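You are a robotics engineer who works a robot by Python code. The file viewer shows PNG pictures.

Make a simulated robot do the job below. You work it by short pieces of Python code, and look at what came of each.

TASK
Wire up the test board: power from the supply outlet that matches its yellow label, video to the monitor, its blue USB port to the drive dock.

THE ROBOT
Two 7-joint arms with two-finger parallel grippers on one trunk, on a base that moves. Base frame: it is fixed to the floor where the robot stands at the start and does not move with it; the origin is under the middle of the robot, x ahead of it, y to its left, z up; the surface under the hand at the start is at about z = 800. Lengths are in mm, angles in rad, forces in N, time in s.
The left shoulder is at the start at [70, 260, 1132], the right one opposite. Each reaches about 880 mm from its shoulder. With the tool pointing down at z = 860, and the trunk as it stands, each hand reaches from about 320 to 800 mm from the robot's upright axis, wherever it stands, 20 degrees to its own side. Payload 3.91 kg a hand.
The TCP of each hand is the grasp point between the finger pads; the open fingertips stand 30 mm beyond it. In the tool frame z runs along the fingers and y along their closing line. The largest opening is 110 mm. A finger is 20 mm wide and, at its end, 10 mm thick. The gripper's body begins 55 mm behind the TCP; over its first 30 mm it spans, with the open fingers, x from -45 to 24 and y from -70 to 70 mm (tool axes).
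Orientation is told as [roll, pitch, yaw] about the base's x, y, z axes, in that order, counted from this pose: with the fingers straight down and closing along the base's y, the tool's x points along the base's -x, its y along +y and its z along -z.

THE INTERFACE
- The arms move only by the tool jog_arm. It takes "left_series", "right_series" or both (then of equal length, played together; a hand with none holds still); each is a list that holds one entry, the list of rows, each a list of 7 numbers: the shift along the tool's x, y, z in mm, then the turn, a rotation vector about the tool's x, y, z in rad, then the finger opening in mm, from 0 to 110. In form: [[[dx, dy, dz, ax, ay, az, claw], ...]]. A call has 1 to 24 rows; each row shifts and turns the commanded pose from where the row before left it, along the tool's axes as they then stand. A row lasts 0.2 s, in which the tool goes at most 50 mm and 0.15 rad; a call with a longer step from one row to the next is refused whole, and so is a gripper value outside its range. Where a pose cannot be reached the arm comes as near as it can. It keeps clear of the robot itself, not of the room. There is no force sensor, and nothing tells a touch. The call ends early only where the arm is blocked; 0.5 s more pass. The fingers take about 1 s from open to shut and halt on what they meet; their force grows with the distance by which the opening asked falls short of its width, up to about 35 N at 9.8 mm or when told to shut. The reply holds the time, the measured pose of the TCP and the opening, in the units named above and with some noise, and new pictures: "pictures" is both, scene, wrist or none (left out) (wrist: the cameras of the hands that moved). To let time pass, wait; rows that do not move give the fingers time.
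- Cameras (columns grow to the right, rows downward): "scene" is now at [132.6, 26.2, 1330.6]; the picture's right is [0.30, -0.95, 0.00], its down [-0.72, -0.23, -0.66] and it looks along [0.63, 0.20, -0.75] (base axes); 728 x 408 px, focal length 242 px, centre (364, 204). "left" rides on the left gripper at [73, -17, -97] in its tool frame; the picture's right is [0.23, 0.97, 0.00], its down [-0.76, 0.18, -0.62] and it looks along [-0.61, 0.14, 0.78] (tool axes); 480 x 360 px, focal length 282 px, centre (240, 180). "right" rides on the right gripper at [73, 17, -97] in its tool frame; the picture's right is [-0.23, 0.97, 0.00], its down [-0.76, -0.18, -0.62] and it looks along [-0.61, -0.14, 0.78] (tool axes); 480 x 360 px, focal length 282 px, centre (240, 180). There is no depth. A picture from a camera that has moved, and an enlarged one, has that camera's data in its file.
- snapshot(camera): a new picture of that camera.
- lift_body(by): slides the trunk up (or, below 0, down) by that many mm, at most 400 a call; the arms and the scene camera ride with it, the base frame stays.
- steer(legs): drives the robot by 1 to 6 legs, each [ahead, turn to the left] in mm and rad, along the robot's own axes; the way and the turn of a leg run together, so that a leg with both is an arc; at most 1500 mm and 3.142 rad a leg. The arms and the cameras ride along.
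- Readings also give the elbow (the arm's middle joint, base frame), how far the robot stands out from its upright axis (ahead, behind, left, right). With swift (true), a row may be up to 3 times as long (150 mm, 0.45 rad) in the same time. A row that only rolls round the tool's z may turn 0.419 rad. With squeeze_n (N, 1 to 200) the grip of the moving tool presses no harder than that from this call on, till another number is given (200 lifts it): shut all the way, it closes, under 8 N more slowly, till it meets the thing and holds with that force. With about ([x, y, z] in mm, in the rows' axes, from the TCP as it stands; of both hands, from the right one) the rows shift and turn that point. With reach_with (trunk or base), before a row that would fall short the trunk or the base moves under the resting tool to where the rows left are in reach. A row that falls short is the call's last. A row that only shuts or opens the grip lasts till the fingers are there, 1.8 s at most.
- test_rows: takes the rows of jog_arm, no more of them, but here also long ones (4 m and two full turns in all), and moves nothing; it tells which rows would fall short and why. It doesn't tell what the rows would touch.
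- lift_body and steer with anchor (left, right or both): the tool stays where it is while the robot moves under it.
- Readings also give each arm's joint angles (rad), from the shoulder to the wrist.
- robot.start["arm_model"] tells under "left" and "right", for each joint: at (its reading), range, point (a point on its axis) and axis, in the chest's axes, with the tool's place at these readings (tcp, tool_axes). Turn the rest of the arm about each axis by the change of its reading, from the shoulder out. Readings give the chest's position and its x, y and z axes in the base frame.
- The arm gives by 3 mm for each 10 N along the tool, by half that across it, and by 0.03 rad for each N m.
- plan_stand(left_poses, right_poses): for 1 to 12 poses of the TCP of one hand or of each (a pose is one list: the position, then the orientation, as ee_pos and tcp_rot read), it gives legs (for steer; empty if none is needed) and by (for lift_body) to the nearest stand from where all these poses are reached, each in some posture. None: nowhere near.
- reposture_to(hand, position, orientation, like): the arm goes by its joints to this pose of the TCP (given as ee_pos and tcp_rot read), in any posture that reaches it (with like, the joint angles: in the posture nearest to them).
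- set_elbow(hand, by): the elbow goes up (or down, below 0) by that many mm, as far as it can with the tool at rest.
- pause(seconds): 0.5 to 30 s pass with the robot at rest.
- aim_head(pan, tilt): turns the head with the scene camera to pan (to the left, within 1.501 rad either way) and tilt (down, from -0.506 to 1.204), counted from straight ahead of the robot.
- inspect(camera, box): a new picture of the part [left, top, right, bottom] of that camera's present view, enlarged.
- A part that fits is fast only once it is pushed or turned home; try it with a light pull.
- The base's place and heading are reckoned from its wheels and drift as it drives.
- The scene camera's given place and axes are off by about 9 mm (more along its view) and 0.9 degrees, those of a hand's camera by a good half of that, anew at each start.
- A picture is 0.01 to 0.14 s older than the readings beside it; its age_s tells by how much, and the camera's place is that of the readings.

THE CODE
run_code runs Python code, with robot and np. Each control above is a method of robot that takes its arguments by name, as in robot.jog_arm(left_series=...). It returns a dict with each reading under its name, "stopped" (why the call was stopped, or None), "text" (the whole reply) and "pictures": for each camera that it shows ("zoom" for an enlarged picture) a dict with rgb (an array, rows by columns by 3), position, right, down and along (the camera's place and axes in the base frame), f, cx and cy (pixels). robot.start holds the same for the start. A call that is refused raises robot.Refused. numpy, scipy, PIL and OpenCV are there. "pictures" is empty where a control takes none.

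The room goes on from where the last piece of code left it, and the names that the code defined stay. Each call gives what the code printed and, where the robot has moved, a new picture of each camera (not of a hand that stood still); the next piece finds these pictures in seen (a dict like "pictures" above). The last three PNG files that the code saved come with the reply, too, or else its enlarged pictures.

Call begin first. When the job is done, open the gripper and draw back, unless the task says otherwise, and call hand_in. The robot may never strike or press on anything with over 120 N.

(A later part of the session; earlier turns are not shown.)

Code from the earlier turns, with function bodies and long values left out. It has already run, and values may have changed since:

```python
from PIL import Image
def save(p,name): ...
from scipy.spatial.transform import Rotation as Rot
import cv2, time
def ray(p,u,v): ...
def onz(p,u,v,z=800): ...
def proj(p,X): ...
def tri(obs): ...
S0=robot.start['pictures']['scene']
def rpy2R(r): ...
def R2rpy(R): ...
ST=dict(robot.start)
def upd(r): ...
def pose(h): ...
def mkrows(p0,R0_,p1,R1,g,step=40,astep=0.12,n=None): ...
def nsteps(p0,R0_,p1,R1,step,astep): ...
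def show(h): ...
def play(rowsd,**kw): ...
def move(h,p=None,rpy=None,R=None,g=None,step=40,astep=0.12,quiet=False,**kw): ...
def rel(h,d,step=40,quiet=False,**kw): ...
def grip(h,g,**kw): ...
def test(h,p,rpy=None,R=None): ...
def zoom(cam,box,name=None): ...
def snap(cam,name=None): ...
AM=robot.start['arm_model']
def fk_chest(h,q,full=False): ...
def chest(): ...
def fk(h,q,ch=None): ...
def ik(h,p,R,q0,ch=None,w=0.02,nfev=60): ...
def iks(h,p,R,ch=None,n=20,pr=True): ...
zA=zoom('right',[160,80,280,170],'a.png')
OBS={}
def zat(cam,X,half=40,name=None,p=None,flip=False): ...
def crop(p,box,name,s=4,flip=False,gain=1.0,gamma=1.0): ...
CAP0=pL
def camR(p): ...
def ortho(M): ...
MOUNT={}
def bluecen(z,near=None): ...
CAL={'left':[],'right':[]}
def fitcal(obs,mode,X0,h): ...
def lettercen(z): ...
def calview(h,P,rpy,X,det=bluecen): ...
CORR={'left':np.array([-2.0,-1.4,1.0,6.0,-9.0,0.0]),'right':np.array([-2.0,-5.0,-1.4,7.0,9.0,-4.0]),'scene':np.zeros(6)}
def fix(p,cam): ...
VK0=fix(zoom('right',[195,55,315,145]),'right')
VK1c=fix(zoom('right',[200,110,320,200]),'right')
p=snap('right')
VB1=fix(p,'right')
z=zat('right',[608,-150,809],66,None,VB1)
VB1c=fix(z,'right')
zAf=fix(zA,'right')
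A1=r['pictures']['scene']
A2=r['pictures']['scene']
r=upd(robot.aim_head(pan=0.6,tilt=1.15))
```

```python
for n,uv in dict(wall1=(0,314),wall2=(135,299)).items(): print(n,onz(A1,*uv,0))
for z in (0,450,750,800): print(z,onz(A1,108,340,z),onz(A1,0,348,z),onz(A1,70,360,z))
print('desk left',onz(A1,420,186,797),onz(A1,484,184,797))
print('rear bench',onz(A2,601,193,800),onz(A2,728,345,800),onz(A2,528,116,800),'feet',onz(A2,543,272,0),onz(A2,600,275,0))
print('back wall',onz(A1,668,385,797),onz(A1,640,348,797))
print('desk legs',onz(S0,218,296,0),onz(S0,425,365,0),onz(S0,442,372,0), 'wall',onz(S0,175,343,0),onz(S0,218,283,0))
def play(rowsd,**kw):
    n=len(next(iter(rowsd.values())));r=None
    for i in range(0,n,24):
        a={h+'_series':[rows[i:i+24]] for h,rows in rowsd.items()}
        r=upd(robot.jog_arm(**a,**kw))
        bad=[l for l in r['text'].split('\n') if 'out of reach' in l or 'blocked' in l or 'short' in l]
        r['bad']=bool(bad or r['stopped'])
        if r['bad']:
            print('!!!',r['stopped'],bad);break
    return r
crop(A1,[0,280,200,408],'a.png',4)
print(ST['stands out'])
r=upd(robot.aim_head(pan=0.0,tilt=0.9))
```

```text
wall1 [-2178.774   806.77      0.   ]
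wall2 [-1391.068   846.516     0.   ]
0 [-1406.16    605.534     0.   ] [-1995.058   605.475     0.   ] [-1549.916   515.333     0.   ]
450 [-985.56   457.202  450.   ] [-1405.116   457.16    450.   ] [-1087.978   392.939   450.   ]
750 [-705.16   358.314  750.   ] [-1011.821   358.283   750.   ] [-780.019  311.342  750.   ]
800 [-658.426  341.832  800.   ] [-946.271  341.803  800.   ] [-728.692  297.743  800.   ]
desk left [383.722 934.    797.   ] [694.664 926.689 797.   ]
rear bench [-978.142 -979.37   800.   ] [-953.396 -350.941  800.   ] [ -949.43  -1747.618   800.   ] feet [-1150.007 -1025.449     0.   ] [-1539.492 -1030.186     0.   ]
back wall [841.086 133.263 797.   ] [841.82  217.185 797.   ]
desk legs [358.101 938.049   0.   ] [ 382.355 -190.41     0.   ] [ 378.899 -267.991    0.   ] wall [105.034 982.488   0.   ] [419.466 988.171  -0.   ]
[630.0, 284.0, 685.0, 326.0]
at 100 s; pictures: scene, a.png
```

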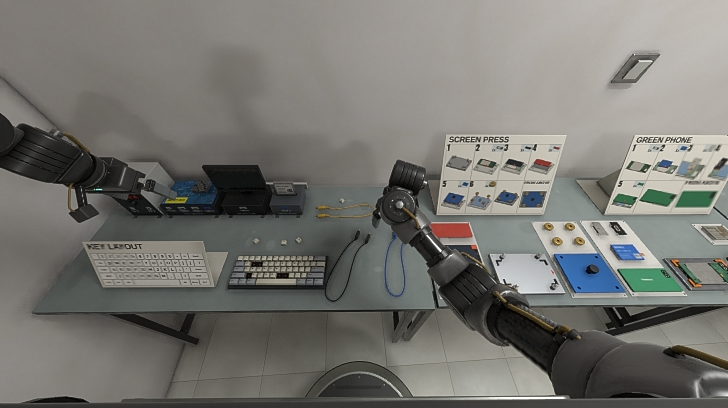

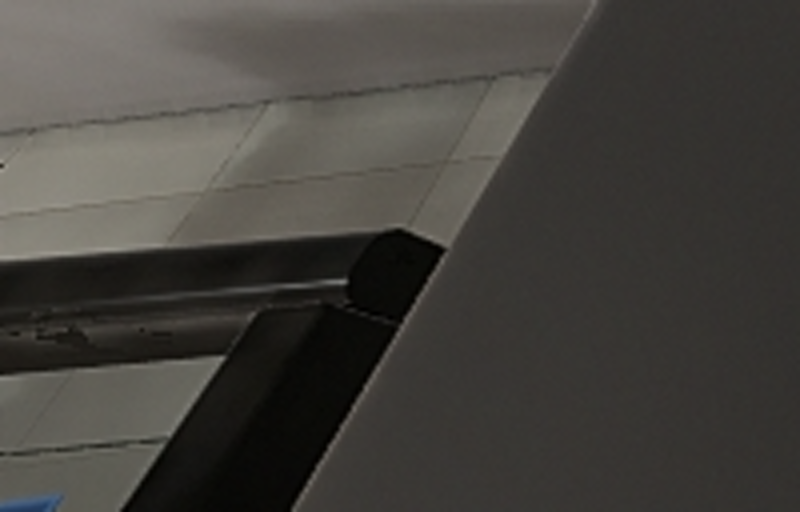

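```python
S2=seen['scene']
print(onz(S2,165,398,0),onz(S2,190,330,0),onz(S2,32,313,797),onz(S2,437,309,797))
y=np.array([-0.62,0.1,0.78]);y/=np.linalg.norm(y);z=np.array([0.1,1,0.]);z-=y*(y@z);z/=np.linalg.norm(z)
Rs=np.array([np.cross(y,z),y,z]).T
move('right',[560,-100,980],[0,-0.5,0])
test('right',[520,20,1080],R=Rs)
```

```text
[122.346 999.656   0.   ] [ 430.631 1011.962    0.   ] [323.791 980.62  797.   ] [ 335.213 -217.5    797.   ]
!!! None ["right hand out of reach, approached as far as the arm can: row 1 (row 1: the arm would meet the robot's body; short by 3.0 mm and 0.105 rad)"]
right [579.7 -99.6 967.5] [-0.069 -0.216  0.607] open 110.1 q [ 0.581 -0.03  -0.665  1.473  0.993 -1.873 -0.915]
right hand would fall short: row 3, 4, 5, 6, 7 (row 3: the arm would meet the robot's body; short by 17.0 mm and 0.14 rad; another posture of the arm reaches the last pose; with reach_with the robot looks for a place from which the rows are in reach)
at 100 s; pictures: scene
```

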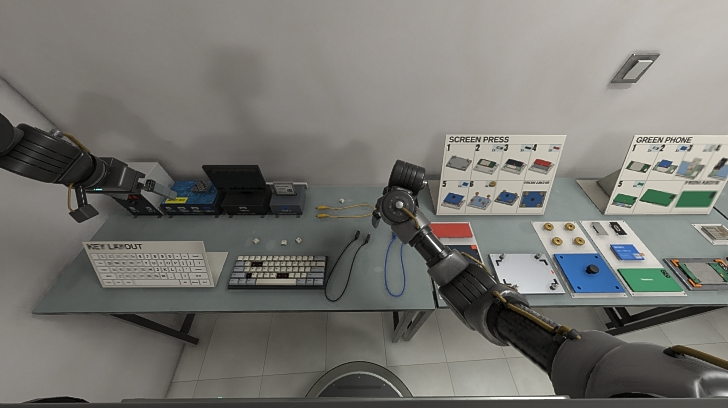

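```python
move('right',[590,-100,970],[-0.07,-0.6,0.6])
move('right',[580,-100,980],[0,-0.6,0.0])
r=upd(robot.set_elbow(hand='right',by=250));show('right');print(ST['right_elbow'])
test('right',[520,20,1080],R=Rs)
```

```text
!!! None ["right hand out of reach, approached as far as the arm can: row 4 (row 4: the arm would meet the robot's body; short by 3.0 mm and 0.105 rad)"]
right [ 586.8 -100.1  968.6] [-0.07  -0.472  0.602] open 110.1 q [ 0.421 -0.168 -0.389  1.614  0.986 -1.6   -1.14 ]
right [ 580.1 -100.5  980.5] [ 0.002 -0.605 -0.003] open 110.1 q [ 0.543  0.04  -0.927  1.635  1.412 -1.545 -0.482]
right [ 580.6 -100.6  980.8] [ 0.004 -0.605 -0.003] open 110.1 q [ 0.545  0.038 -0.925  1.635  1.412 -1.546 -0.483]
[281.6, -247.3, 1047.3]
right hand would fall short: row 2 (row 2: the arm would meet the robot's body; short by 18.0 mm and 0.157 rad; another posture of the arm reaches the last pose; with reach_with the robot looks for a place from which the rows are in reach)
at 103 s; pictures: scene, right
```

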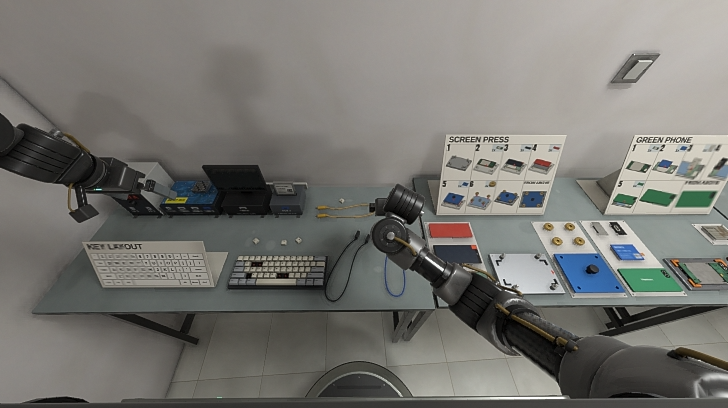

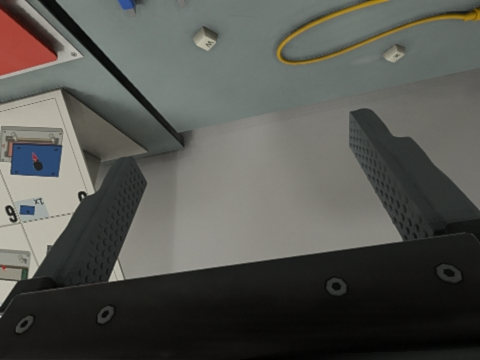

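```python
def ikall(h,p,R,ch=None,n=40,tol=0.5):
    rg=np.array(AM[h]['range']);rng=np.random.default_rng(1);out=[]
    for i in range(n):
        q,e,m,el=ik(h,p,R,rng.uniform(rg[:,0],rg[:,1]),ch,w=0.0005,nfev=25)
        if e<1.5 and m>0.08 and not any(np.abs(q-o[0]).max()<tol for o in out): out.append((q,m,el))
    out.sort(key=lambda o:-o[2][2])
    for o in out: print('  ',o[0],'margin %.2f'%o[1],'elbow',o[2].round())
    return out
print('side');ikall('right',[520,20,1080],Rs)
print('now');ikall('right',[560,-100,1000],rpy2R([0,-0.6,0]))
print('yellow R');ikall('right',[680,145,820],rpy2R([0,-0.6,1.57]))
print('yellow L');o=ikall('left',[680,145,820],rpy2R([0,-0.6,1.57]))
```

```text
side
   [ 1.183  0.511 -1.943  1.633  0.384  0.328  2.062] margin 0.62 elbow [ 385. -420. 1222.]
   [ 0.597  0.387 -0.771  1.605 -0.704  0.265  1.545] margin 0.76 elbow [ 291. -382. 1078.]
now
   [ 1.79  -0.025 -2.484  1.839 -0.76  -0.584 -2.917] margin 0.08 elbow [ 445. -231. 1421.]
   [ 0.658  0.208 -1.185  1.784  1.266 -1.709 -0.073] margin 0.20 elbow [ 310. -310. 1072.]
   [ 0.442  0.165 -0.74   1.866  0.195 -1.64   0.561] margin 0.37 elbow [ 253. -301. 1032.]
   [ 0.397 -0.049 -0.261  1.809 -1.065 -1.683  1.31 ] margin 0.32 elbow [ 244. -233. 1026.]
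   [ 0.389  0.065 -0.467  1.855 -0.509 -1.648  0.978] margin 0.36 elbow [ 240. -271. 1023.]
yellow R
yellow L
at 103 s; pictures: none, as the robot has not moved
```

```python
def tcp_for(G,rpy,zt=22.):
    R=rpy2R(rpy);return np.array(G,float)-R[:,2]*zt
KEY={'right':[('yelFar',[720,150,803],[0,-0.45,1.57]),('yelNear',[680,150,803],[0,-0.45,1.57]),('stage',[610,130,803],[0,-0.45,0]),('blue',[600,-170,803],[0,-0.4,0]),('black',[590,-30,803],[0,-0.4,-0.35]),
  ('dock',[676,275,845],[0,-0.4,0]),('mon',[676,450,845],[0,-0.4,0]),('hold',[580,450,1050],[0,-0.4,0])],
 'left':[('stage7',[610,130,803],[0,-0.7,0]),('stage4',[610,130,803],[0,-0.4,0]),('sup',[676,795,845],[0,-0.7,0]),('pow',[676,715,845],[0,-0.45,0]),('usb',[676,590,845],[0,-0.4,0]),('high',[600,500,1080],[0,-0.7,0])]}
for zc in (1220,1300):
  ch=(np.array([120,290,zc*1.]),np.eye(3))
  for h in KEY:
    for n,G,rpy in KEY[h]:
        print(zc,h,n);iks(h,tcp_for(G,rpy),rpy2R(rpy),ch,n=12)
```

```text
1220 right yelFar
   [ 1.349  0.445 -1.72   1.233 -0.954  0.21   0.804] margin 0.51 elbow [ 535. -105. 1138.]
   [ 0.61  -0.226  0.145  1.32   0.505 -1.953 -2.035] margin 0.05 elbow [427. 110. 935.]
1220 right yelNear
   [ 1.325  0.53  -1.697  1.447 -0.944  0.104  0.893] margin 0.52 elbow [ 521. -135. 1133.]
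   [ 0.496 -0.301  0.273  1.528  0.137 -2.007 -1.796] margin 0.00 elbow [389. 134. 914.]
1220 right stage
   [ 1.618  0.251 -2.297  2.038 -0.959 -0.704 -3.002] margin 0.00 elbow [ 563.  -42. 1217.]
1220 right blue
   [ 0.972  1.248 -1.37   1.907 -0.9   -0.494  2.022] margin 0.57 elbow [ 316. -319. 1141.]
1220 right black
   [ 0.059  0.217 -0.108  2.127  0.163 -1.807  0.336] margin 0.20 elbow [242. -48. 852.]
   [ 1.741 -0.393  2.561  2.123  0.473 -0.645 -2.639] margin 0.00 elbow [ 545.  159. 1255.]
   [ 1.613  0.667 -2.29   2.109 -0.996 -0.701 -3.002] margin 0.00 elbow [ 502. -186. 1213.]
1220 right dock
   [ 0.544 -0.047 -0.796  1.686  0.275 -1.829  0.528] margin 0.18 elbow [403.  70. 909.]
   [ 1.743 -0.118 -2.263  1.63  -0.917 -0.263 -2.972] margin 0.03 elbow [ 561.   98. 1265.]
   [ 1.34   0.053 -1.592  1.515 -1.466 -0.623  3.002] margin 0.00 elbow [ 559.   41. 1133.]
1220 right mon
1220 right hold
1220 left stage7
   [ 0.727 -0.217 -1.442  1.403 -0.003 -1.622  1.449] margin 0.18 elbow [434. 439. 952.]
1220 left stage4
   [ 0.581 -0.322 -1.07   1.322  0.072 -1.69   1.026] margin 0.08 elbow [395. 405. 936.]
1220 left sup
   [ 0.443  1.219 -0.66   1.781 -0.698 -0.505  1.621] margin 0.73 elbow [ 276.  899. 1097.]
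   [-1.152  2.217  0.076  1.809  0.161 -0.403  2.16 ] margin 0.00 elbow [ 412.  851. 1285.]
1220 left pow
   [ 1.262  1.095 -1.544  1.806 -0.976 -0.461  2.134] margin 0.49 elbow [ 382.  872. 1160.]
   [ 1.341 -0.269  1.618  1.737  1.435 -0.681 -3.002] margin 0.00 elbow [ 553.  479. 1134.]
   [-1.152  2.407  0.263  1.855 -0.254 -0.298  2.477] margin 0.00 elbow [ 463.  798. 1309.]
1220 left usb
   [ 1.441  0.796 -1.77   1.887 -1.105 -0.522  2.573] margin 0.36 elbow [ 473.  799. 1177.]
   [ 1.804 -0.392  2.409  1.917  0.735 -0.419 -2.976] margin 0.01 elbow [ 543.  425. 1280.]
1220 left high
1300 right yelFar
   [ 1.182  0.36  -1.654  0.987 -0.929  0.19   0.608] margin 0.54 elbow [ 526.  -75. 1159.]
   [ 0.586 -0.27   0.351  1.136  0.24  -1.714 -1.957] margin 0.13 elbow [ 417.  120. 1010.]
1300 right yelNear
   [ 1.145  0.463 -1.624  1.234 -0.913  0.067  0.7  ] margin 0.55 elbow [ 510. -111. 1153.]
   [ 0.481 -0.258  0.181  1.293  0.629 -1.808 -2.23 ] margin 0.14 elbow [387. 121. 989.]
1300 right stage
   [ 0.927  0.482 -1.487  1.802 -1.215 -1.019  2.645] margin 0.25 elbow [ 471. -118. 1092.]
1300 right blue
   [ 0.411  1.081 -0.792  1.716 -0.855 -0.589  1.701] margin 0.61 elbow [ 289. -294. 1128.]
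   [ 1.466  0.061  2.365  1.715  0.878 -0.6    2.945] margin 0.06 elbow [ 562.  -15. 1239.]
   [ 1.083 -0.176  1.709  1.648  1.308 -0.892 -2.981] margin 0.02 elbow [ 522.   66. 1119.]
1300 right black
   [ 0.855  0.806 -1.38   1.88  -1.203 -0.941  2.772] margin 0.23 elbow [ 408. -222. 1118.]
   [ 1.525 -0.394  2.555  1.938  0.352 -0.68  -2.475] margin 0.01 elbow [ 544.  159. 1258.]
1300 right dock
   [ 1.174  0.056 -1.605  1.373 -1.287 -0.758  2.788] margin 0.18 elbow [ 539.   40. 1152.]
   [ 1.603 -0.189 -2.422  1.486 -0.771 -0.301 -3.002] margin 0.00 elbow [ 558.  121. 1289.]
1300 right mon
   [ 0.753 -0.366 -0.946  0.919 -0.499 -1.394  1.484] margin 0.03 elbow [ 438.  189. 1061.]
1300 right hold
1300 left stage7
   [ 0.698 -0.236 -1.568  1.18   0.014 -1.416  1.554] margin 0.17 elbow [ 422.  431. 1024.]
1300 left stage4
   [ 0.598 -0.305 -1.096  1.097 -0.336 -1.45   1.453] margin 0.10 elbow [ 400.  410. 1017.]
1300 left sup
   [ 0.216  1.019 -0.442  1.61  -0.588 -0.515  1.317] margin 0.88 elbow [ 262.  866. 1102.]
   [ 0.775 -0.175  1.262  1.588  0.784 -1.393 -2.04 ] margin 0.23 elbow [ 461.  513. 1037.]
1300 left pow
   [ 0.818  1.012 -1.138  1.647 -0.895 -0.566  1.86 ] margin 0.57 elbow [ 363.  856. 1156.]
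   [ 1.209 -0.267  1.694  1.598  1.201 -0.785 -2.798] margin 0.13 elbow [ 537.  480. 1164.]
1300 left usb
   [ 1.091  0.782 -1.499  1.725 -1.029 -0.664  2.299] margin 0.44 elbow [ 448.  795. 1168.]
   [ 1.594 -0.39   2.386  1.764  0.659 -0.503 -2.85 ] margin 0.01 elbow [ 548.  426. 1286.]
1300 left high
   [ 2.183  0.222 -2.423  2.513 -1.035 -0.726 -2.591] margin 0.00 elbow [ 509.  613. 1496.]
at 103 s; pictures: none, as the robot has not moved
```

```python
move('right',[560,-130,1040],[0,-0.9,0])
r=upd(robot.reposture_to(hand='right',position=[520,20,1120],orientation=[float(x) for x in R2rpy(Rs)],like=[1.183,0.511,-1.943,1.633,0.384,0.328,2.062]));show('right')
grip('right',12)
p=snap('scene');P,R=pose('right')
z=zat('scene',P-R[:,2]*70+R[:,0]*25,110,None,p)
a=cv2.resize(np.array(z['rgb']),None,fx=1.5,fy=1.5,interpolation=cv2.INTER_CUBIC);a=(255*(a/255.)**0.7).astype(np.uint8)
for xx in range(-50,111,20):
    for zz in range(-190,41,20):
        u,v=proj(z,P+R@[xx,0,zz])*1.5;cv2.circle(a,(int(u),int(v)),2,(255,0,0),-1)
u,v=proj(z,P)*1.5;cv2.circle(a,(int(u),int(v)),3,(0,255,0),-1)
Image.fromarray(a).save('a.png')
```

```text
right [ 560.6 -132.3 1041.8] [-0.002 -0.896 -0.001] open 110.1 q [ 0.935  0.403 -1.707  1.972  1.442 -1.557  0.257]
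right [ 519.7   19.9 1119.8] [ 1.536 -0.673 -0.099] open 110.1 q [ 1.211  0.553 -1.847  1.723  0.278  0.283  2.073]
right [ 520.2   20.5 1120.2] [ 1.535 -0.678 -0.097] open 12.0 q [ 1.211  0.553 -1.845  1.721  0.276  0.286  2.068]
at 109 s; pictures: scene, right, a.png
```

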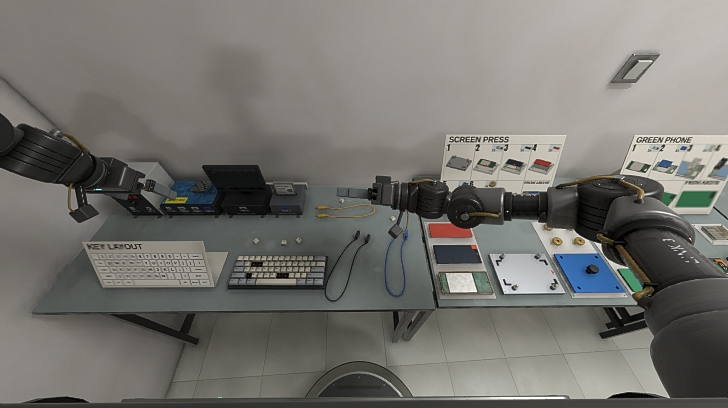

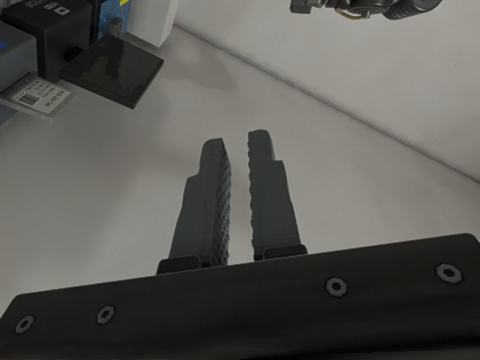

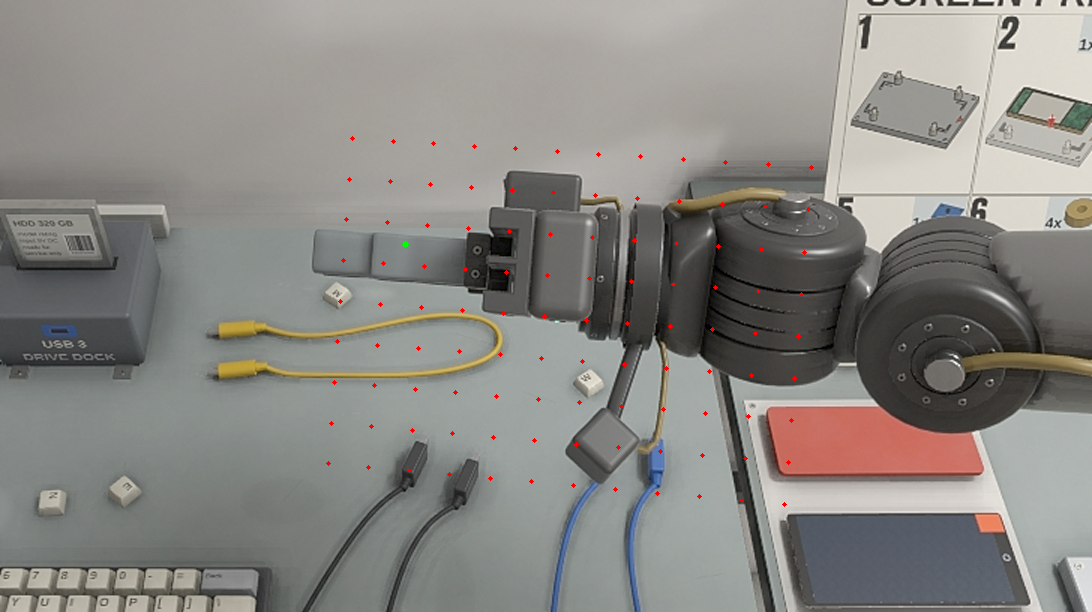

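```python
grip('right',40)
r=move('right',[480,-300,1130],[0,-0.4,0])
r=move('left',[480,330,1130],[0,-0.4,0],g=40)
print(r['text'])
```

```text
right [ 520.4   21.7 1119.1] [ 1.533 -0.678 -0.099] open 39.6 q [ 1.21   0.553 -1.845  1.723  0.276  0.283  2.066]
right [ 479.4 -302.4 1129.3] [ 0.001 -0.403 -0.001] open 39.6 q [ 2.039  0.789 -2.19   2.3   -1.094 -0.332  2.988]
left [ 484.   330.  1127.9] [ 0.005 -0.4    0.002] open 39.7 q [ 1.869  0.93  -1.93   2.269 -1.269 -0.328  2.873]
t: 114.6
left_ee_pos: [484.0, 330.0, 1127.9]
left_tcp_rot: [0.005, -0.4, 0.002]
left_opening: 39.7
left_joint angles: [1.869, 0.93, -1.93, 2.269, -1.269, -0.328, 2.873]
left_elbow: [311.6, 544.5, 1424.7]
right_ee_pos: [479.1, -302.3, 1128.7]
right_tcp_rot: [-0.002, -0.4, 0.001]
right_opening: 39.6
right_joint angles: [2.021, 0.792, -2.173, 2.299, -1.107, -0.337, 2.986]
right_elbow: [331.5, -512.1, 1472.4]
left joints allow a turn about the tool's z of: [5.76, 0.0]
trunk travel left (down, up): [-872.0, 68.0]
robot x, y, heading: [-0.7, -4.6, -0.005]
stands out: [503.0, 284.0, 620.0, 590.0]
chest position: [-0.3, 0.1, 1362.9]
chest axes: [[1.0, -0.0001, -0.0001], [0.0001, 1.0, -0.0002], [0.0001, 0.0002, 1.0]]
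head pan, tilt: [0.0, 0.901]
at 115 s; pictures: scene, right, left
```

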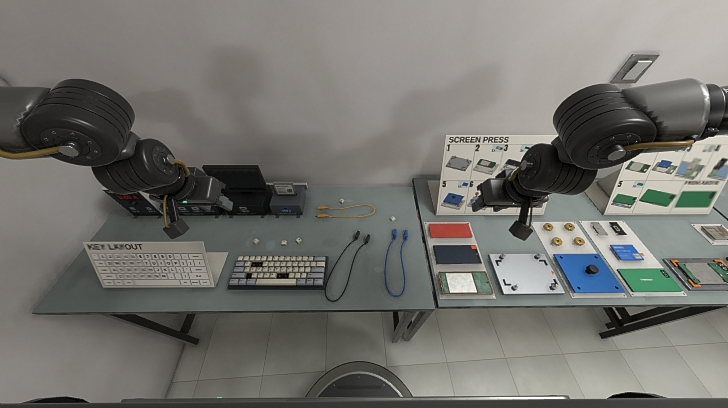

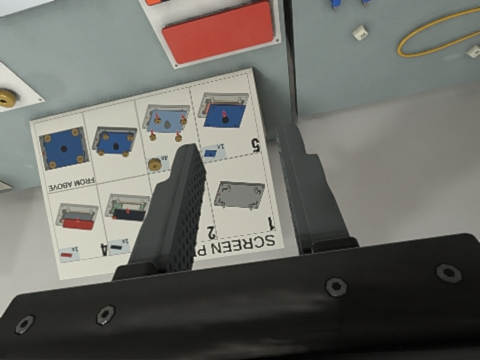

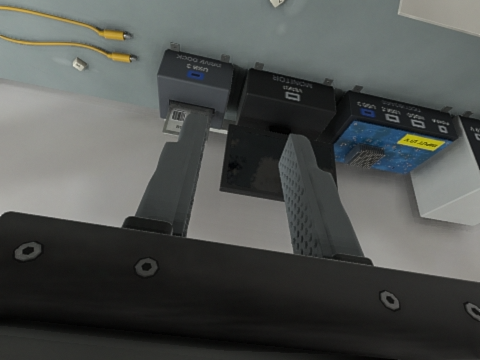

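```python
S3=seen['scene'];CAPS_S=zoom('scene',[240,180,420,281])
CAP4=fix(zoom('left',[40,35,120,95],'c.png'),'left')
move('left',[470,440,1060],[0,0,0]);V1=fix(snap('left'),'left');crop(V1,[0,0,480,360],'a.png',2)
move('left',[480,640,1100],[0,0,0]);V2=fix(snap('left'),'left');crop(V2,[0,0,480,360],'b.png',2)
print(ST['stands out'])
```

```text
left [ 465.7  439.8 1058. ] [-0.002 -0.006 -0.003] open 39.7 q [ 1.787  1.04  -2.033  1.848 -1.274  0.028  2.354]
left [ 479.   639.4 1102.1] [-0.003  0.005 -0.004] open 39.7 q [ 1.874  1.133 -2.114  1.185 -1.377  0.22   1.606]
[525.0, 284.0, 696.0, 590.0]
at 118 s; pictures: scene, left, c.png, a.png, b.png
```

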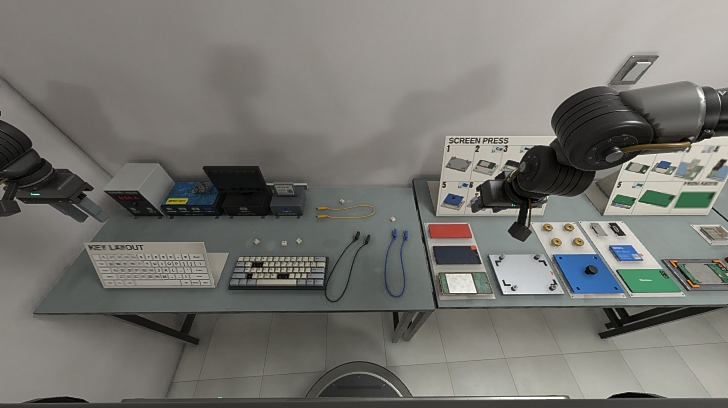

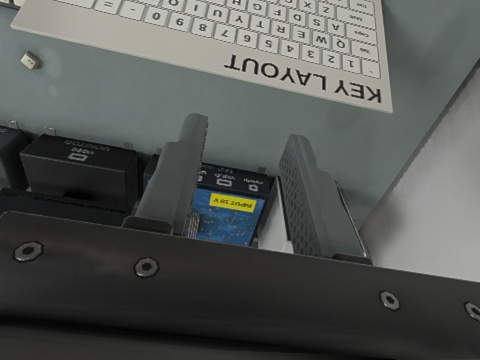

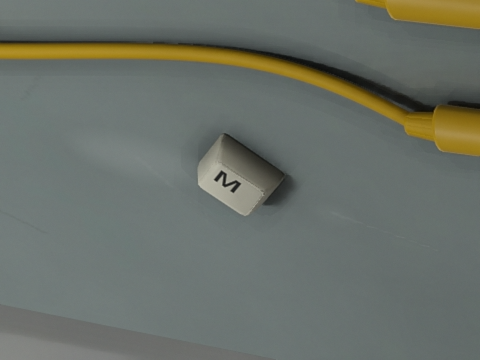

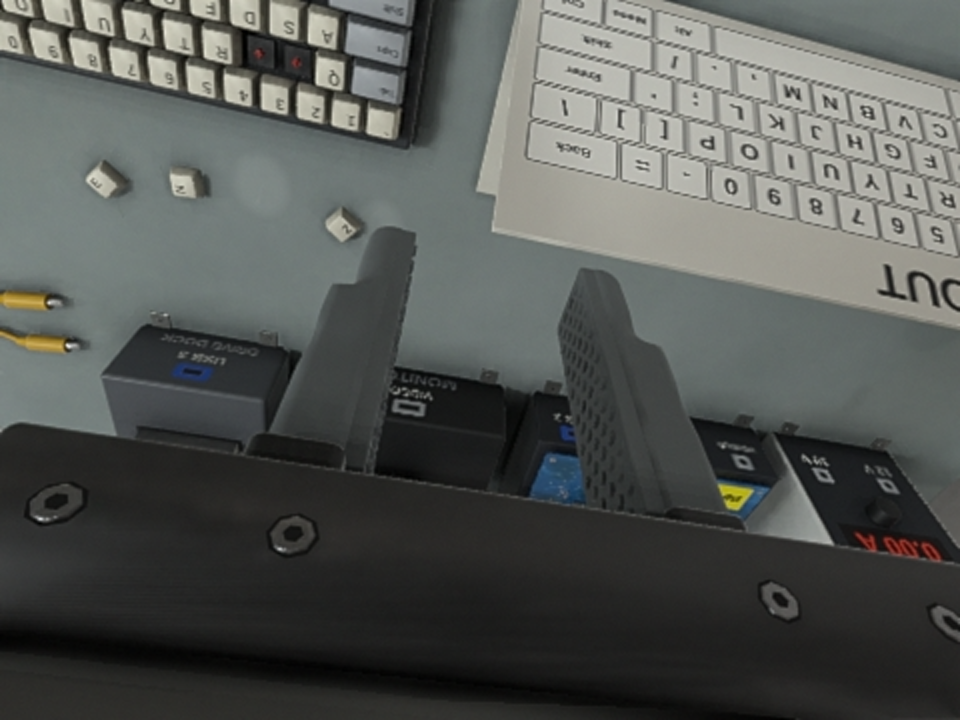

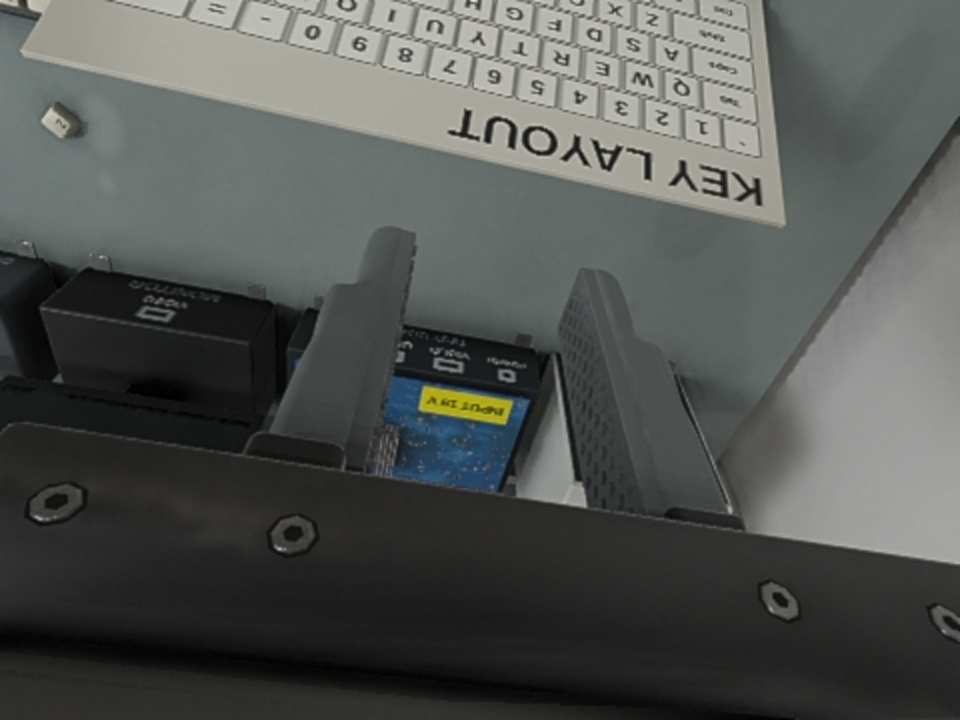

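```python
for n,a,b in (('signTR',(493,231),(22,53)),('capN',(343,226),(61,122)),('monport',(409,408),(155,313)),('pow',(743,463),(507,376)),('bracket',(490,376),(256,290)),('brk2',(745,421),(523,340))):
    X,e=tri([(V1,a[0]/2,a[1]/2),(V2,b[0]/2,b[1]/2)]);print(n,X,np.abs(e).max())
def onx(p,u,v,x):
    o,d=ray(p,u,v); return o+d*(x-o[0])/d[0]
print('signTL',onz(V2,785/2,225/2,930),'desk left',onz(V2,480,57,797),onz(V2,360,228,797))
b2=fix(OBS['board2'],'left');s2=fix(OBS['sup2'],'left')
for n,p,(u,v) in (('pow',b2,(142,358)),('vid',b2,(367,408)),('usb2',b2,(598,461)),('usb3',b2,(820,511)),('12',s2,(380,319)),('19',s2,(720,396)),('knobbase',s2,(492,195))):
    print(n,onx(p,(960-u)/2,(720-v)/2,692))
print('knob front',[onx(s2,(960-440)/2,(720-237)/2,x) for x in (680,677,674)])
c=fix(CAP0,'left');print([onz(c,*uv,805) for uv in ((152,92),(200,94),(289,119))],onz(CAP4,238,180,805))
move('left',[480,300,1130],[0,-0.4,0]);print(ST['stands out'])
```

```text
signTR [490.959 446.263 943.629] 0.772131426127828
capN [575.603 364.507 802.192] 0.2703528001185447
monport [689.188 430.393 845.753] 0.5352089578351809
pow [687.787 702.505 846.506] 0.458699908487489
bracket [680.989 490.871 802.293] 0.3107060072050558
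brk2 [678.664 715.675 804.653] 0.33165849476074527
signTL [492.81 795.45 930.  ] desk left [437.292 952.455 797.   ] [779.687 954.95  797.   ]
pow [692.    705.824 837.663]
vid [692.    656.61  838.349]
usb2 [692.    607.631 838.555]
usb3 [692.    561.934 839.01 ]
12 [692.    841.824 836.457]
19 [692.    779.978 836.971]
knobbase [692.    812.696 870.451]
knob front [array([680.   , 810.875, 872.494]), array([677.   , 807.353, 875.974]), array([674.   , 803.832, 879.455])]
[array([575.77 , 216.093, 805.   ]), array([566.73, 265.28, 805.  ]), array([573.049, 365.51 , 805.   ])] [760.247  73.956 805.   ]
left [ 481.7  299.1 1131.9] [ 0.01  -0.4    0.005] open 39.7 q [ 1.899  0.824 -1.986  2.292 -1.253 -0.342  3.   ]
[503.0, 284.0, 592.0, 593.0]
at 120 s; pictures: scene, left
```

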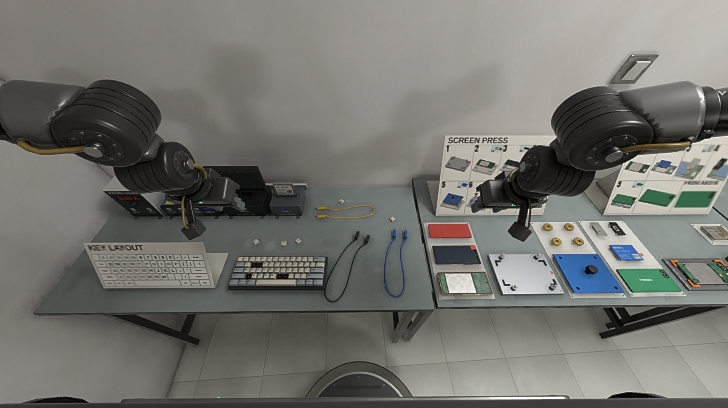

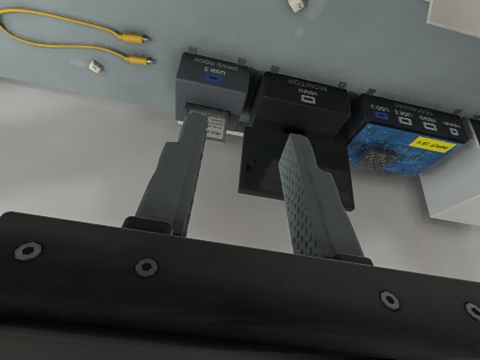

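```python
r=upd(robot.steer(legs=[[0,-1.1],[-292,0],[0,1.1]]));print(r['stopped'],ST['robot x, y, heading'],ST['chest position'],ST['chest axes'])
```

```text
None [-124.7, 267.9, -0.036] [-124.5, 266.2, 1365.6] [[0.9993, -0.0386, -0.0001], [0.0386, 0.9993, 0.0006], [0.0001, -0.0006, 1.0]]
at 128 s; pictures: scene, right, left
```

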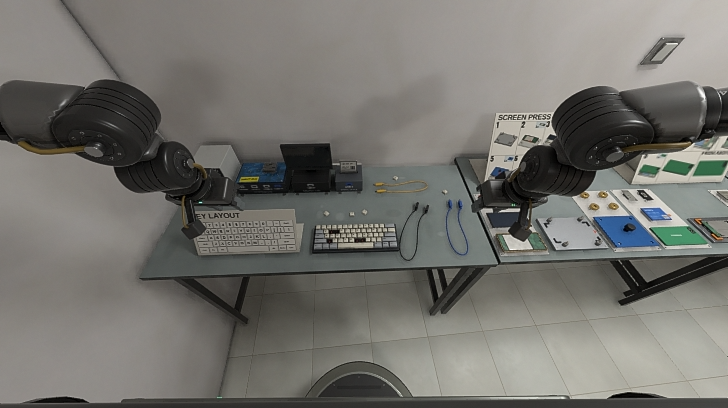

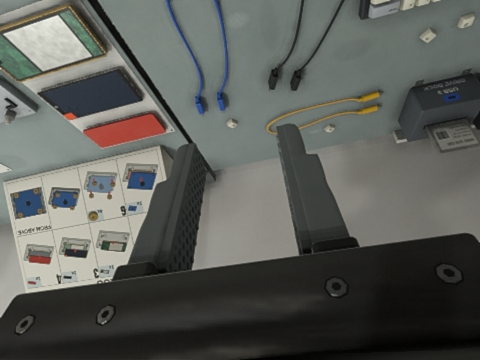

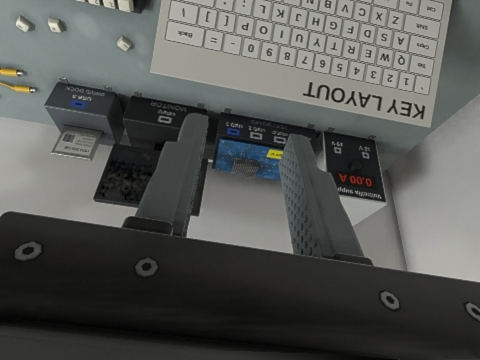

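```python
t0=ST['t']
r=upd(robot.steer(legs=[[130,0]]));print(r['stopped'],ST['robot x, y, heading'],ST['t']-t0);t0=ST['t']
r=upd(robot.steer(legs=[[80,0]]));print(r['stopped'],ST['robot x, y, heading'],ST['t']-t0);print(r['text'])
p=fix(snap('left'),'left');print(proj(p,[690,560,844]),proj(p,[690,702,844]),proj(p,[690,430,844]))
```

```text
None [8.7, 260.9, -0.038] 1.5
None [91.0, 258.0, -0.038] 1.700000000000017
t: 130.8
left_ee_pos: [587.7, 542.6, 1127.2]
left_tcp_rot: [0.007, -0.391, -0.032]
left_opening: 39.7
left_joint angles: [1.892, 0.827, -1.981, 2.285, -1.251, -0.339, 2.991]
left_elbow: [447.8, 765.1, 1441.1]
right_ee_pos: [561.6, -60.3, 1127.4]
right_tcp_rot: [-0.002, -0.393, -0.038]
right_opening: 39.6
right_joint angles: [2.011, 0.792, -2.171, 2.297, -1.107, -0.344, 2.985]
right_elbow: [404.3, -266.2, 1471.9]
trunk travel left (down, up): [-876.0, 64.0]
robot x, y, heading: [91.0, 258.0, -0.038]
stands out: [508.0, 284.0, 595.0, 591.0]
chest position: [95.1, 258.9, 1366.0]
chest axes: [[0.9993, -0.0374, -0.0044], [0.0374, 0.9993, 0.0], [0.0044, -0.0002, 1.0]]
head pan, tilt: [0.0, 0.901]
[262.737  24.668] [368.778  48.565] [157.056   0.851]
at 131 s; pictures: scene, right, left
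```

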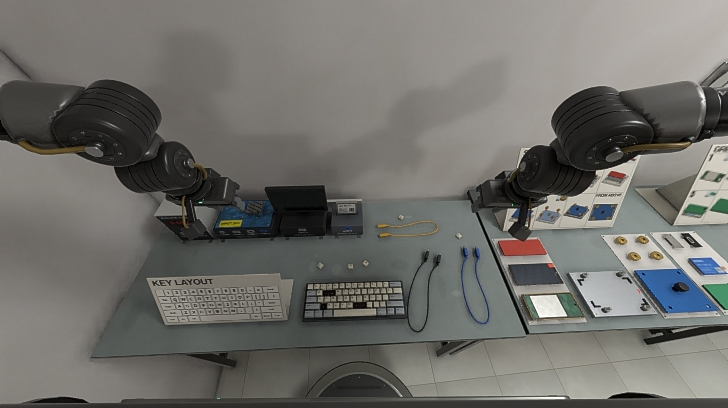

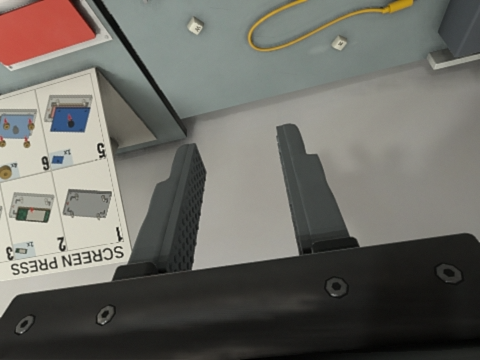

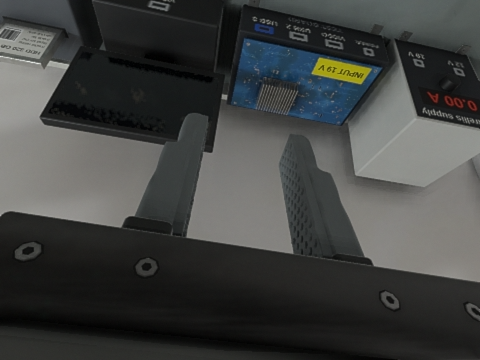

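```python
move('left',[560,540,1180],[0,-0.4,0])
r=upd(robot.lift_body(by=-90));print(ST['chest position'])
move('right',[600,-20,1000],[0,-0.4,0.7])
test('right',tcp_for([680,140,803],[0,-0.4,1.57]),[0,-0.4,1.57])
move('right',[690,120,900],[0,-0.4,1.57])
```

```text
!!! None ['left hand out of reach, approached as far as the arm can: row 1 (row 1: joint 5, 7 at its end (1 is at the shoulder); short by 17.0 mm and 0.017 rad)']
left [ 577.9  543.2 1139.6] [ 0.007 -0.399 -0.032] open 39.7 q [ 1.756  0.866 -1.693  2.313 -1.461 -0.295  3.016]
[88.3, 260.0, 1267.8]
right [599.8 -19.6 999.3] [-0.001 -0.397  0.706] open 39.6 q [ 1.845  0.826 -2.1    2.046 -0.834 -0.145  1.977]
every row is in reach
right [691.5 116.  902. ] [ 0.004 -0.4    1.562] open 39.6 q [ 1.609  0.307 -2.185  1.299 -0.632  0.387  1.112]
at 138 s; pictures: scene, right, left
```

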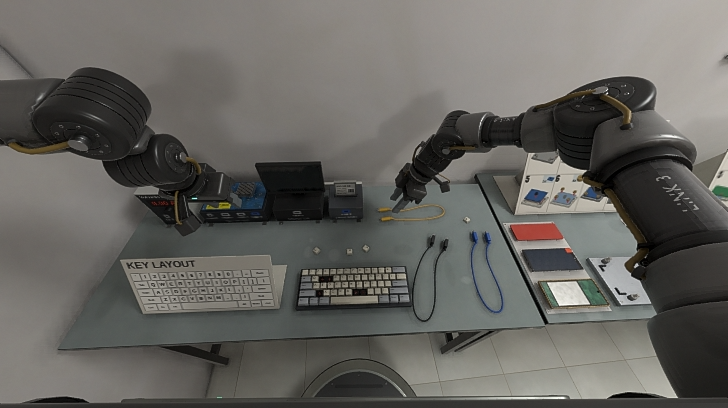

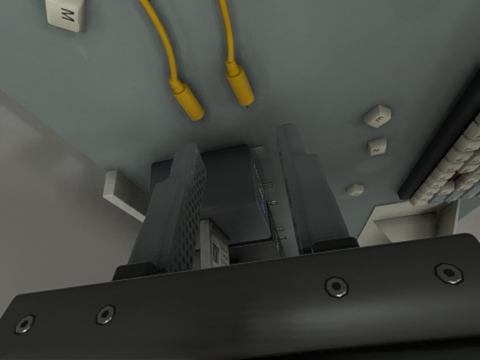

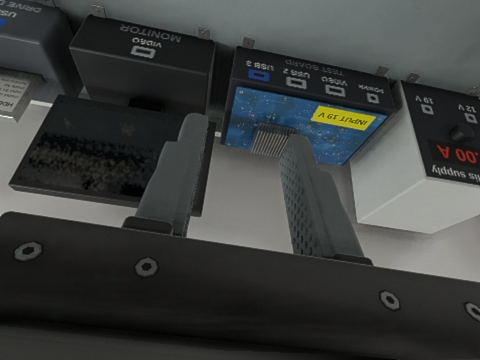

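```python
NOM={'left':(np.array([71.8,-17.2,-97.8]),MOUNT['left'][1]@Rot.from_rotvec(np.array([-0.3,2.7,-1.2])/1000).as_matrix())}
cs=[(R.T@(z['position']-P),Rot.from_matrix(MOUNT['right'][1].T@R.T@ortho(camR(z))).as_rotvec()) for z,u,v,(P,R) in CAL['right']]
print(np.mean([c[0] for c in cs],0),np.mean([c[1] for c in cs],0)*1000)
NOM['right']=(np.mean([c[0] for c in cs],0),MOUNT['right'][1]@Rot.from_rotvec(np.mean([c[1] for c in cs],0)).as_matrix())
def toolcam(p,h,x=None):
    x=CORR[h] if x is None else x
    c,Rc=NOM[h];q=dict(p);q['position']=c+Rc@x[:3];R2=Rc@Rot.from_rotvec(x[3:]/1000).as_matrix()
    q['right'],q['down'],q['along']=R2.T;return q
def overlay(p,segs,name,s=2,gamma=0.7,flip=False,pts=()):
    a=cv2.resize(np.array(p['rgb']),None,fx=s,fy=s,interpolation=cv2.INTER_CUBIC);a=(255*(a/255.)**gamma).astype(np.uint8)
    for A,B,*c in segs:
        u=proj(p,A)*s-0.5;v=proj(p,B)*s-0.5
        cv2.line(a,tuple((u*16).astype(int).tolist()),tuple((v*16).astype(int).tolist()),c[0] if c else (255,0,0),1,cv2.LINE_AA,4)
    for A in pts:
        u=proj(p,A)*s-0.5;cv2.circle(a,tuple((u*16).astype(int).tolist()),48,(0,255,0),1,cv2.LINE_AA,4)
    if flip:a=a[::-1,::-1]
    Image.fromarray(a).save(name)
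def fingersegs(g):
    S=[]
    for s in(-1,1):
        y=s*g/2
        S+=[([10,y,30],[-10,y,30]),([10,y,30],[10,y,-30]),([-10,y,30],[-10,y,-30]),([10,y,30],[10,y+s*10,30])]
    return S
FZ={}
for h in('right','left'):
    z=zoom(h,[160,100,340,235]);FZ[h]=z
    overlay(toolcam(z,h),fingersegs(ST[h+'_opening']),h+'_f.png')
```

```text
[ 73.336  17.246 -96.94 ] [0.452 1.682 2.758]
at 138 s; pictures: right_f.png, left_f.png
```

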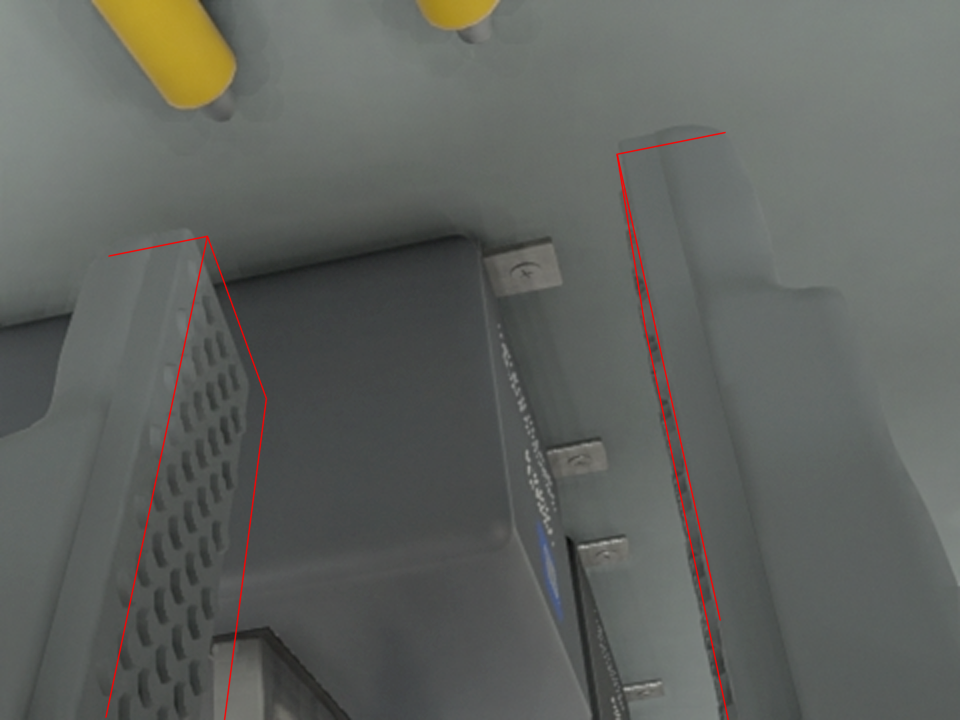

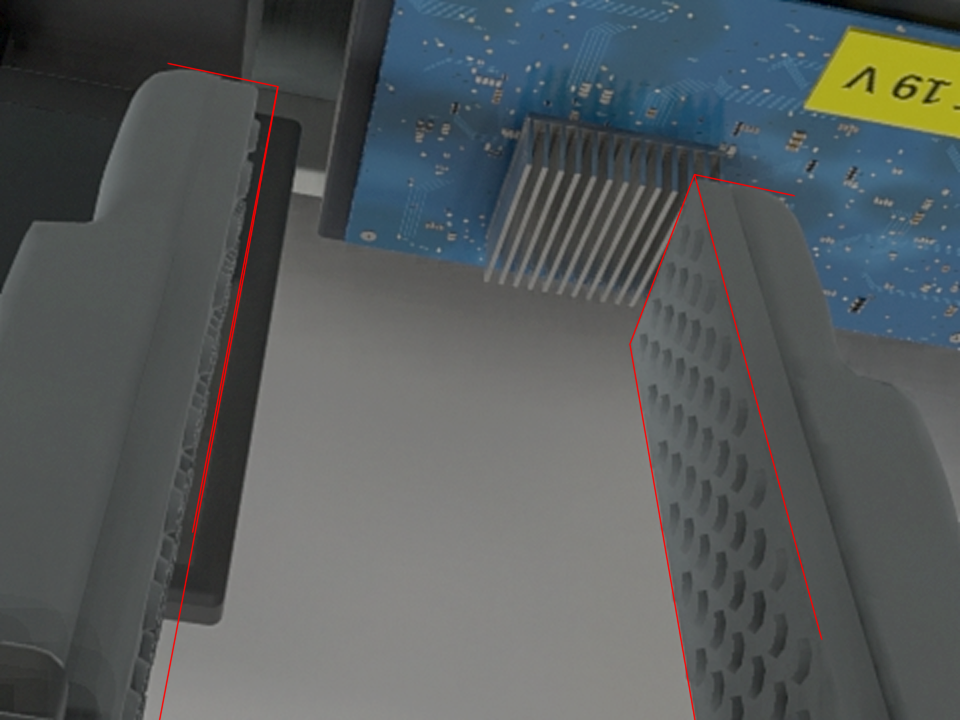

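```python
CORR['right'][:2]+=[0.65,0.7];CORR['left'][:2]+=[1.1,-0.3]
def view(h,X=None,half=40,name=None,s=2,gamma=0.75,flip=False,box=None):
    if box is not None: z=fix(zoom(h,box),h)
    else:
        p=fix(snap(h),h)
        z=p if X is None else fix(zat(h,X,half,None,p),h)
    z['tcp']=pose(h) if h!='scene' else None;z['h']=h
    if name: overlay(z,[],name,s,gamma,flip)
    return z
Y0=view('right',box=[155,45,275,135],name='a.png')
move('right',[690,185,880],[0,-0.1,1.57])
Y1=view('right',[703,150,805],70,'b.png')
```

```text
right [687.8 186.8 876.9] [-0.001 -0.105  1.571] open 39.6 q [ 1.59  -0.024 -2.225  1.107 -0.874  0.33   1.208]
at 139 s; pictures: scene, right, a.png, b.png
```

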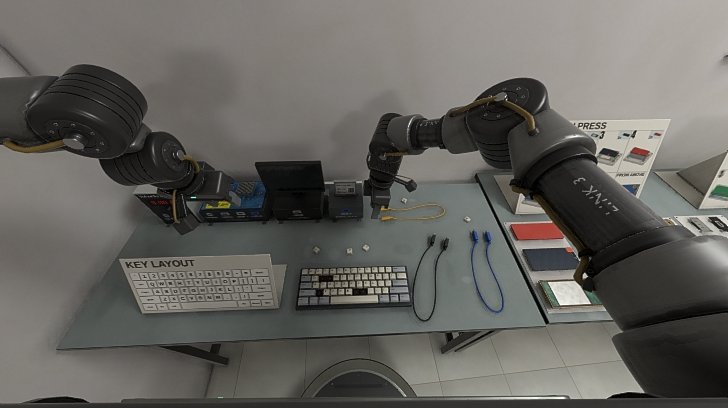

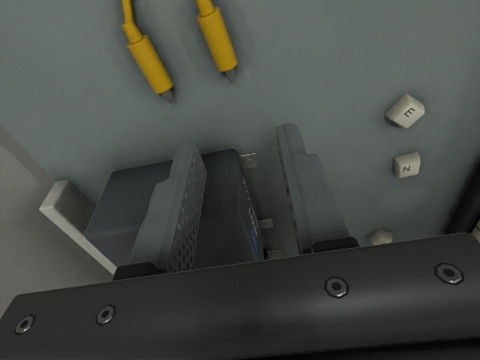

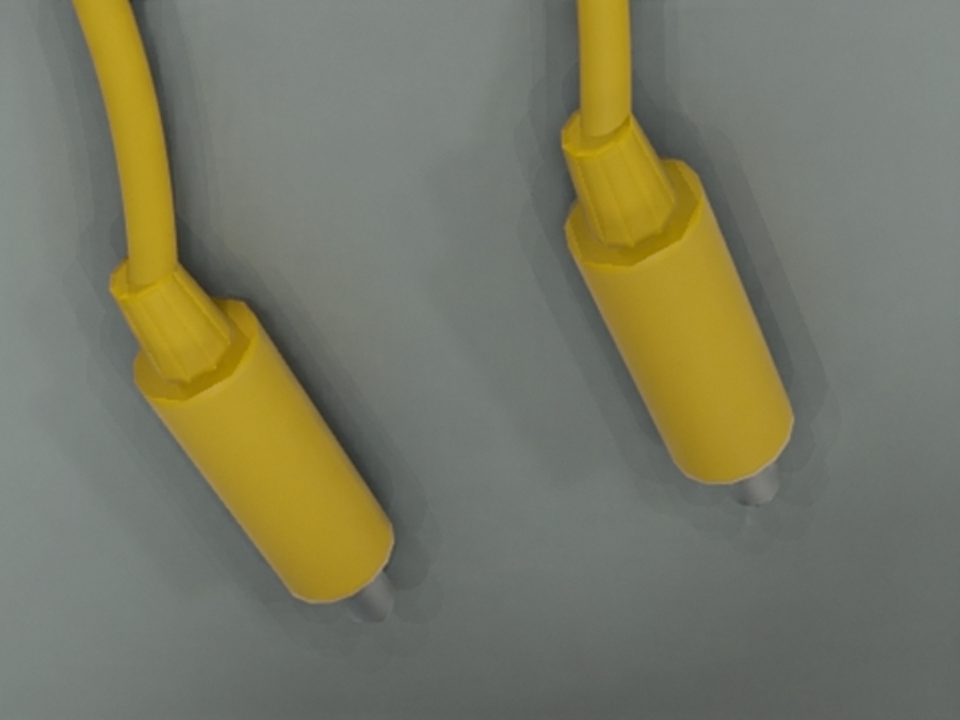

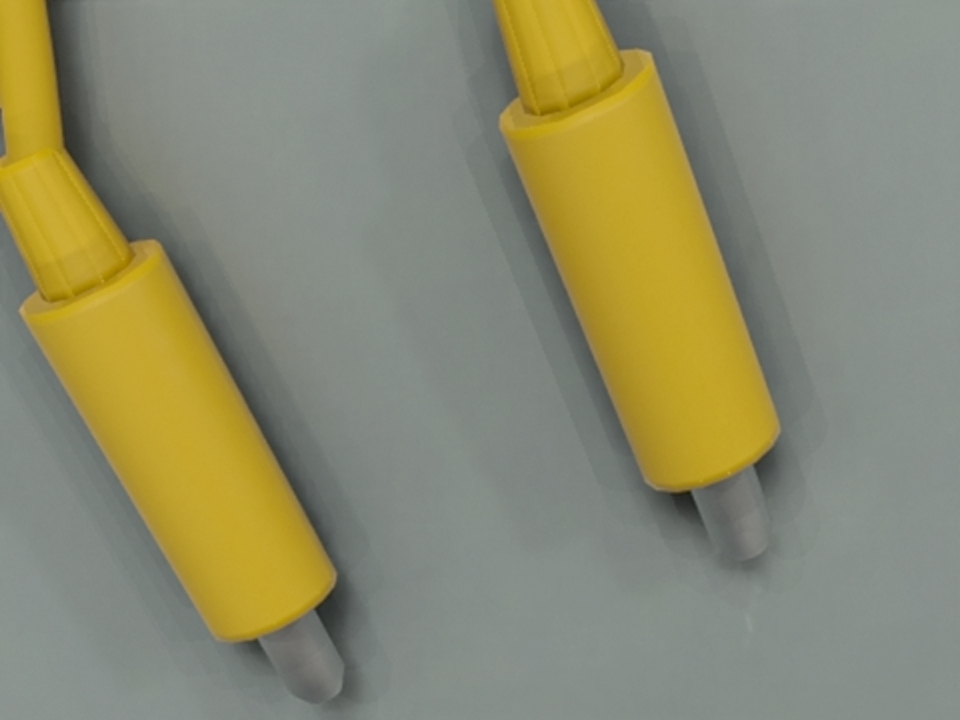

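```python
def T2(name,*o,s=2):
    X,e=tri([(p,u/s,v/s) for p,u,v in o]);print(name,X,'res %.1f'%np.abs(e).max());return X
nr=T2('near rear',(Y0,633,209),(Y1,576,89));nf=T2('near front',(Y0,735,438),(Y1,712,458))
fr=T2('far rear',(Y0,192,346),(Y1,91,283));ff=T2('far front',(Y0,340,556),(Y1,276,603))
T2('scratch',(Y0,749,517),(Y1,749,621))
print(np.linalg.norm(nf-nr),np.linalg.norm(ff-fr),np.arctan2(*(nf-nr)[[1,0]]),np.arctan2(*(ff-fr)[[1,0]]))
print('dia',np.linalg.norm(onz(Y1,250,61,nr[2])-onz(Y1,326,28,nr[2])))
```

```text
near rear [689.518 133.647 805.658] res 3.9
near front [686.414 162.001 804.911] res 4.4
far rear [729.963 138.412 803.903] res 4.2
far front [726.007 165.421 805.4  ] res 3.5
scratch [687.565 179.84  798.164] res 3.6
28.533775276479666 27.338513324969448 1.6798446577691806 1.7162245528775237
dia 12.01879668607021
at 139 s; pictures: none, as the robot has not moved
```

```python
DESK=799.
def goto(h,p,rpy=None,R=None,g=None,tol=0.6,step=40,astep=0.12,n=2,quiet=False,**kw):
    R=R if R is not None else (pose(h)[1] if rpy is None else rpy2R(rpy))
    r=move(h,p,R=R,g=g,step=step,astep=astep,quiet=True,**kw)
    for i in range(n):
        if r['bad']:break
        P,Rm=pose(h)
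        if np.linalg.norm(P-p)<tol and np.linalg.norm(Rot.from_matrix(Rm.T@R).as_rotvec())<0.005:break
        r=move(h,p,R=R,quiet=True)
    if not quiet: show(h)
    return r
def grasp_pose(C,yaw,th,clear=1.0,back=0.):
    # C: point on the plug axis that the finger's mid line shall cross
    R=rpy2R([0,-th,yaw]);C=np.array(C,float)-back*np.array([np.cos(yaw),np.sin(yaw),0])
    ztip=DESK+clear+10*np.sin(th)
    tip=C+R[:,2]*(ztip-C[2])/R[2,2]
    return tip-30*R[:,2],R
C=(nr+nf)/2;C[2]=805
Pg,Rg=grasp_pose(C,1.68,0.15)
goto('right',Pg+[0,0,50],R=Rg,g=30)
goto('right',Pg+[0,0,14],R=Rg)
z=view('right',C,60)
P,R=pose('right')
overlay(z,[(P+R@np.array(a),P+R@np.array(b)) for a,b in fingersegs(30)]+[(nr,nf,(0,0,255))],'a.png')
```

```text
right [687.1 142.7 881.7] [ 0.001 -0.151  1.683] open 29.7 q [ 1.611  0.106 -2.201  1.194 -0.857  0.332  1.04 ]
right [687.  143.6 844.8] [-0.002 -0.15   1.683] open 29.7 q [ 1.536  0.082 -2.215  1.119 -0.829  0.316  1.007]
at 143 s; pictures: scene, right, a.png
```

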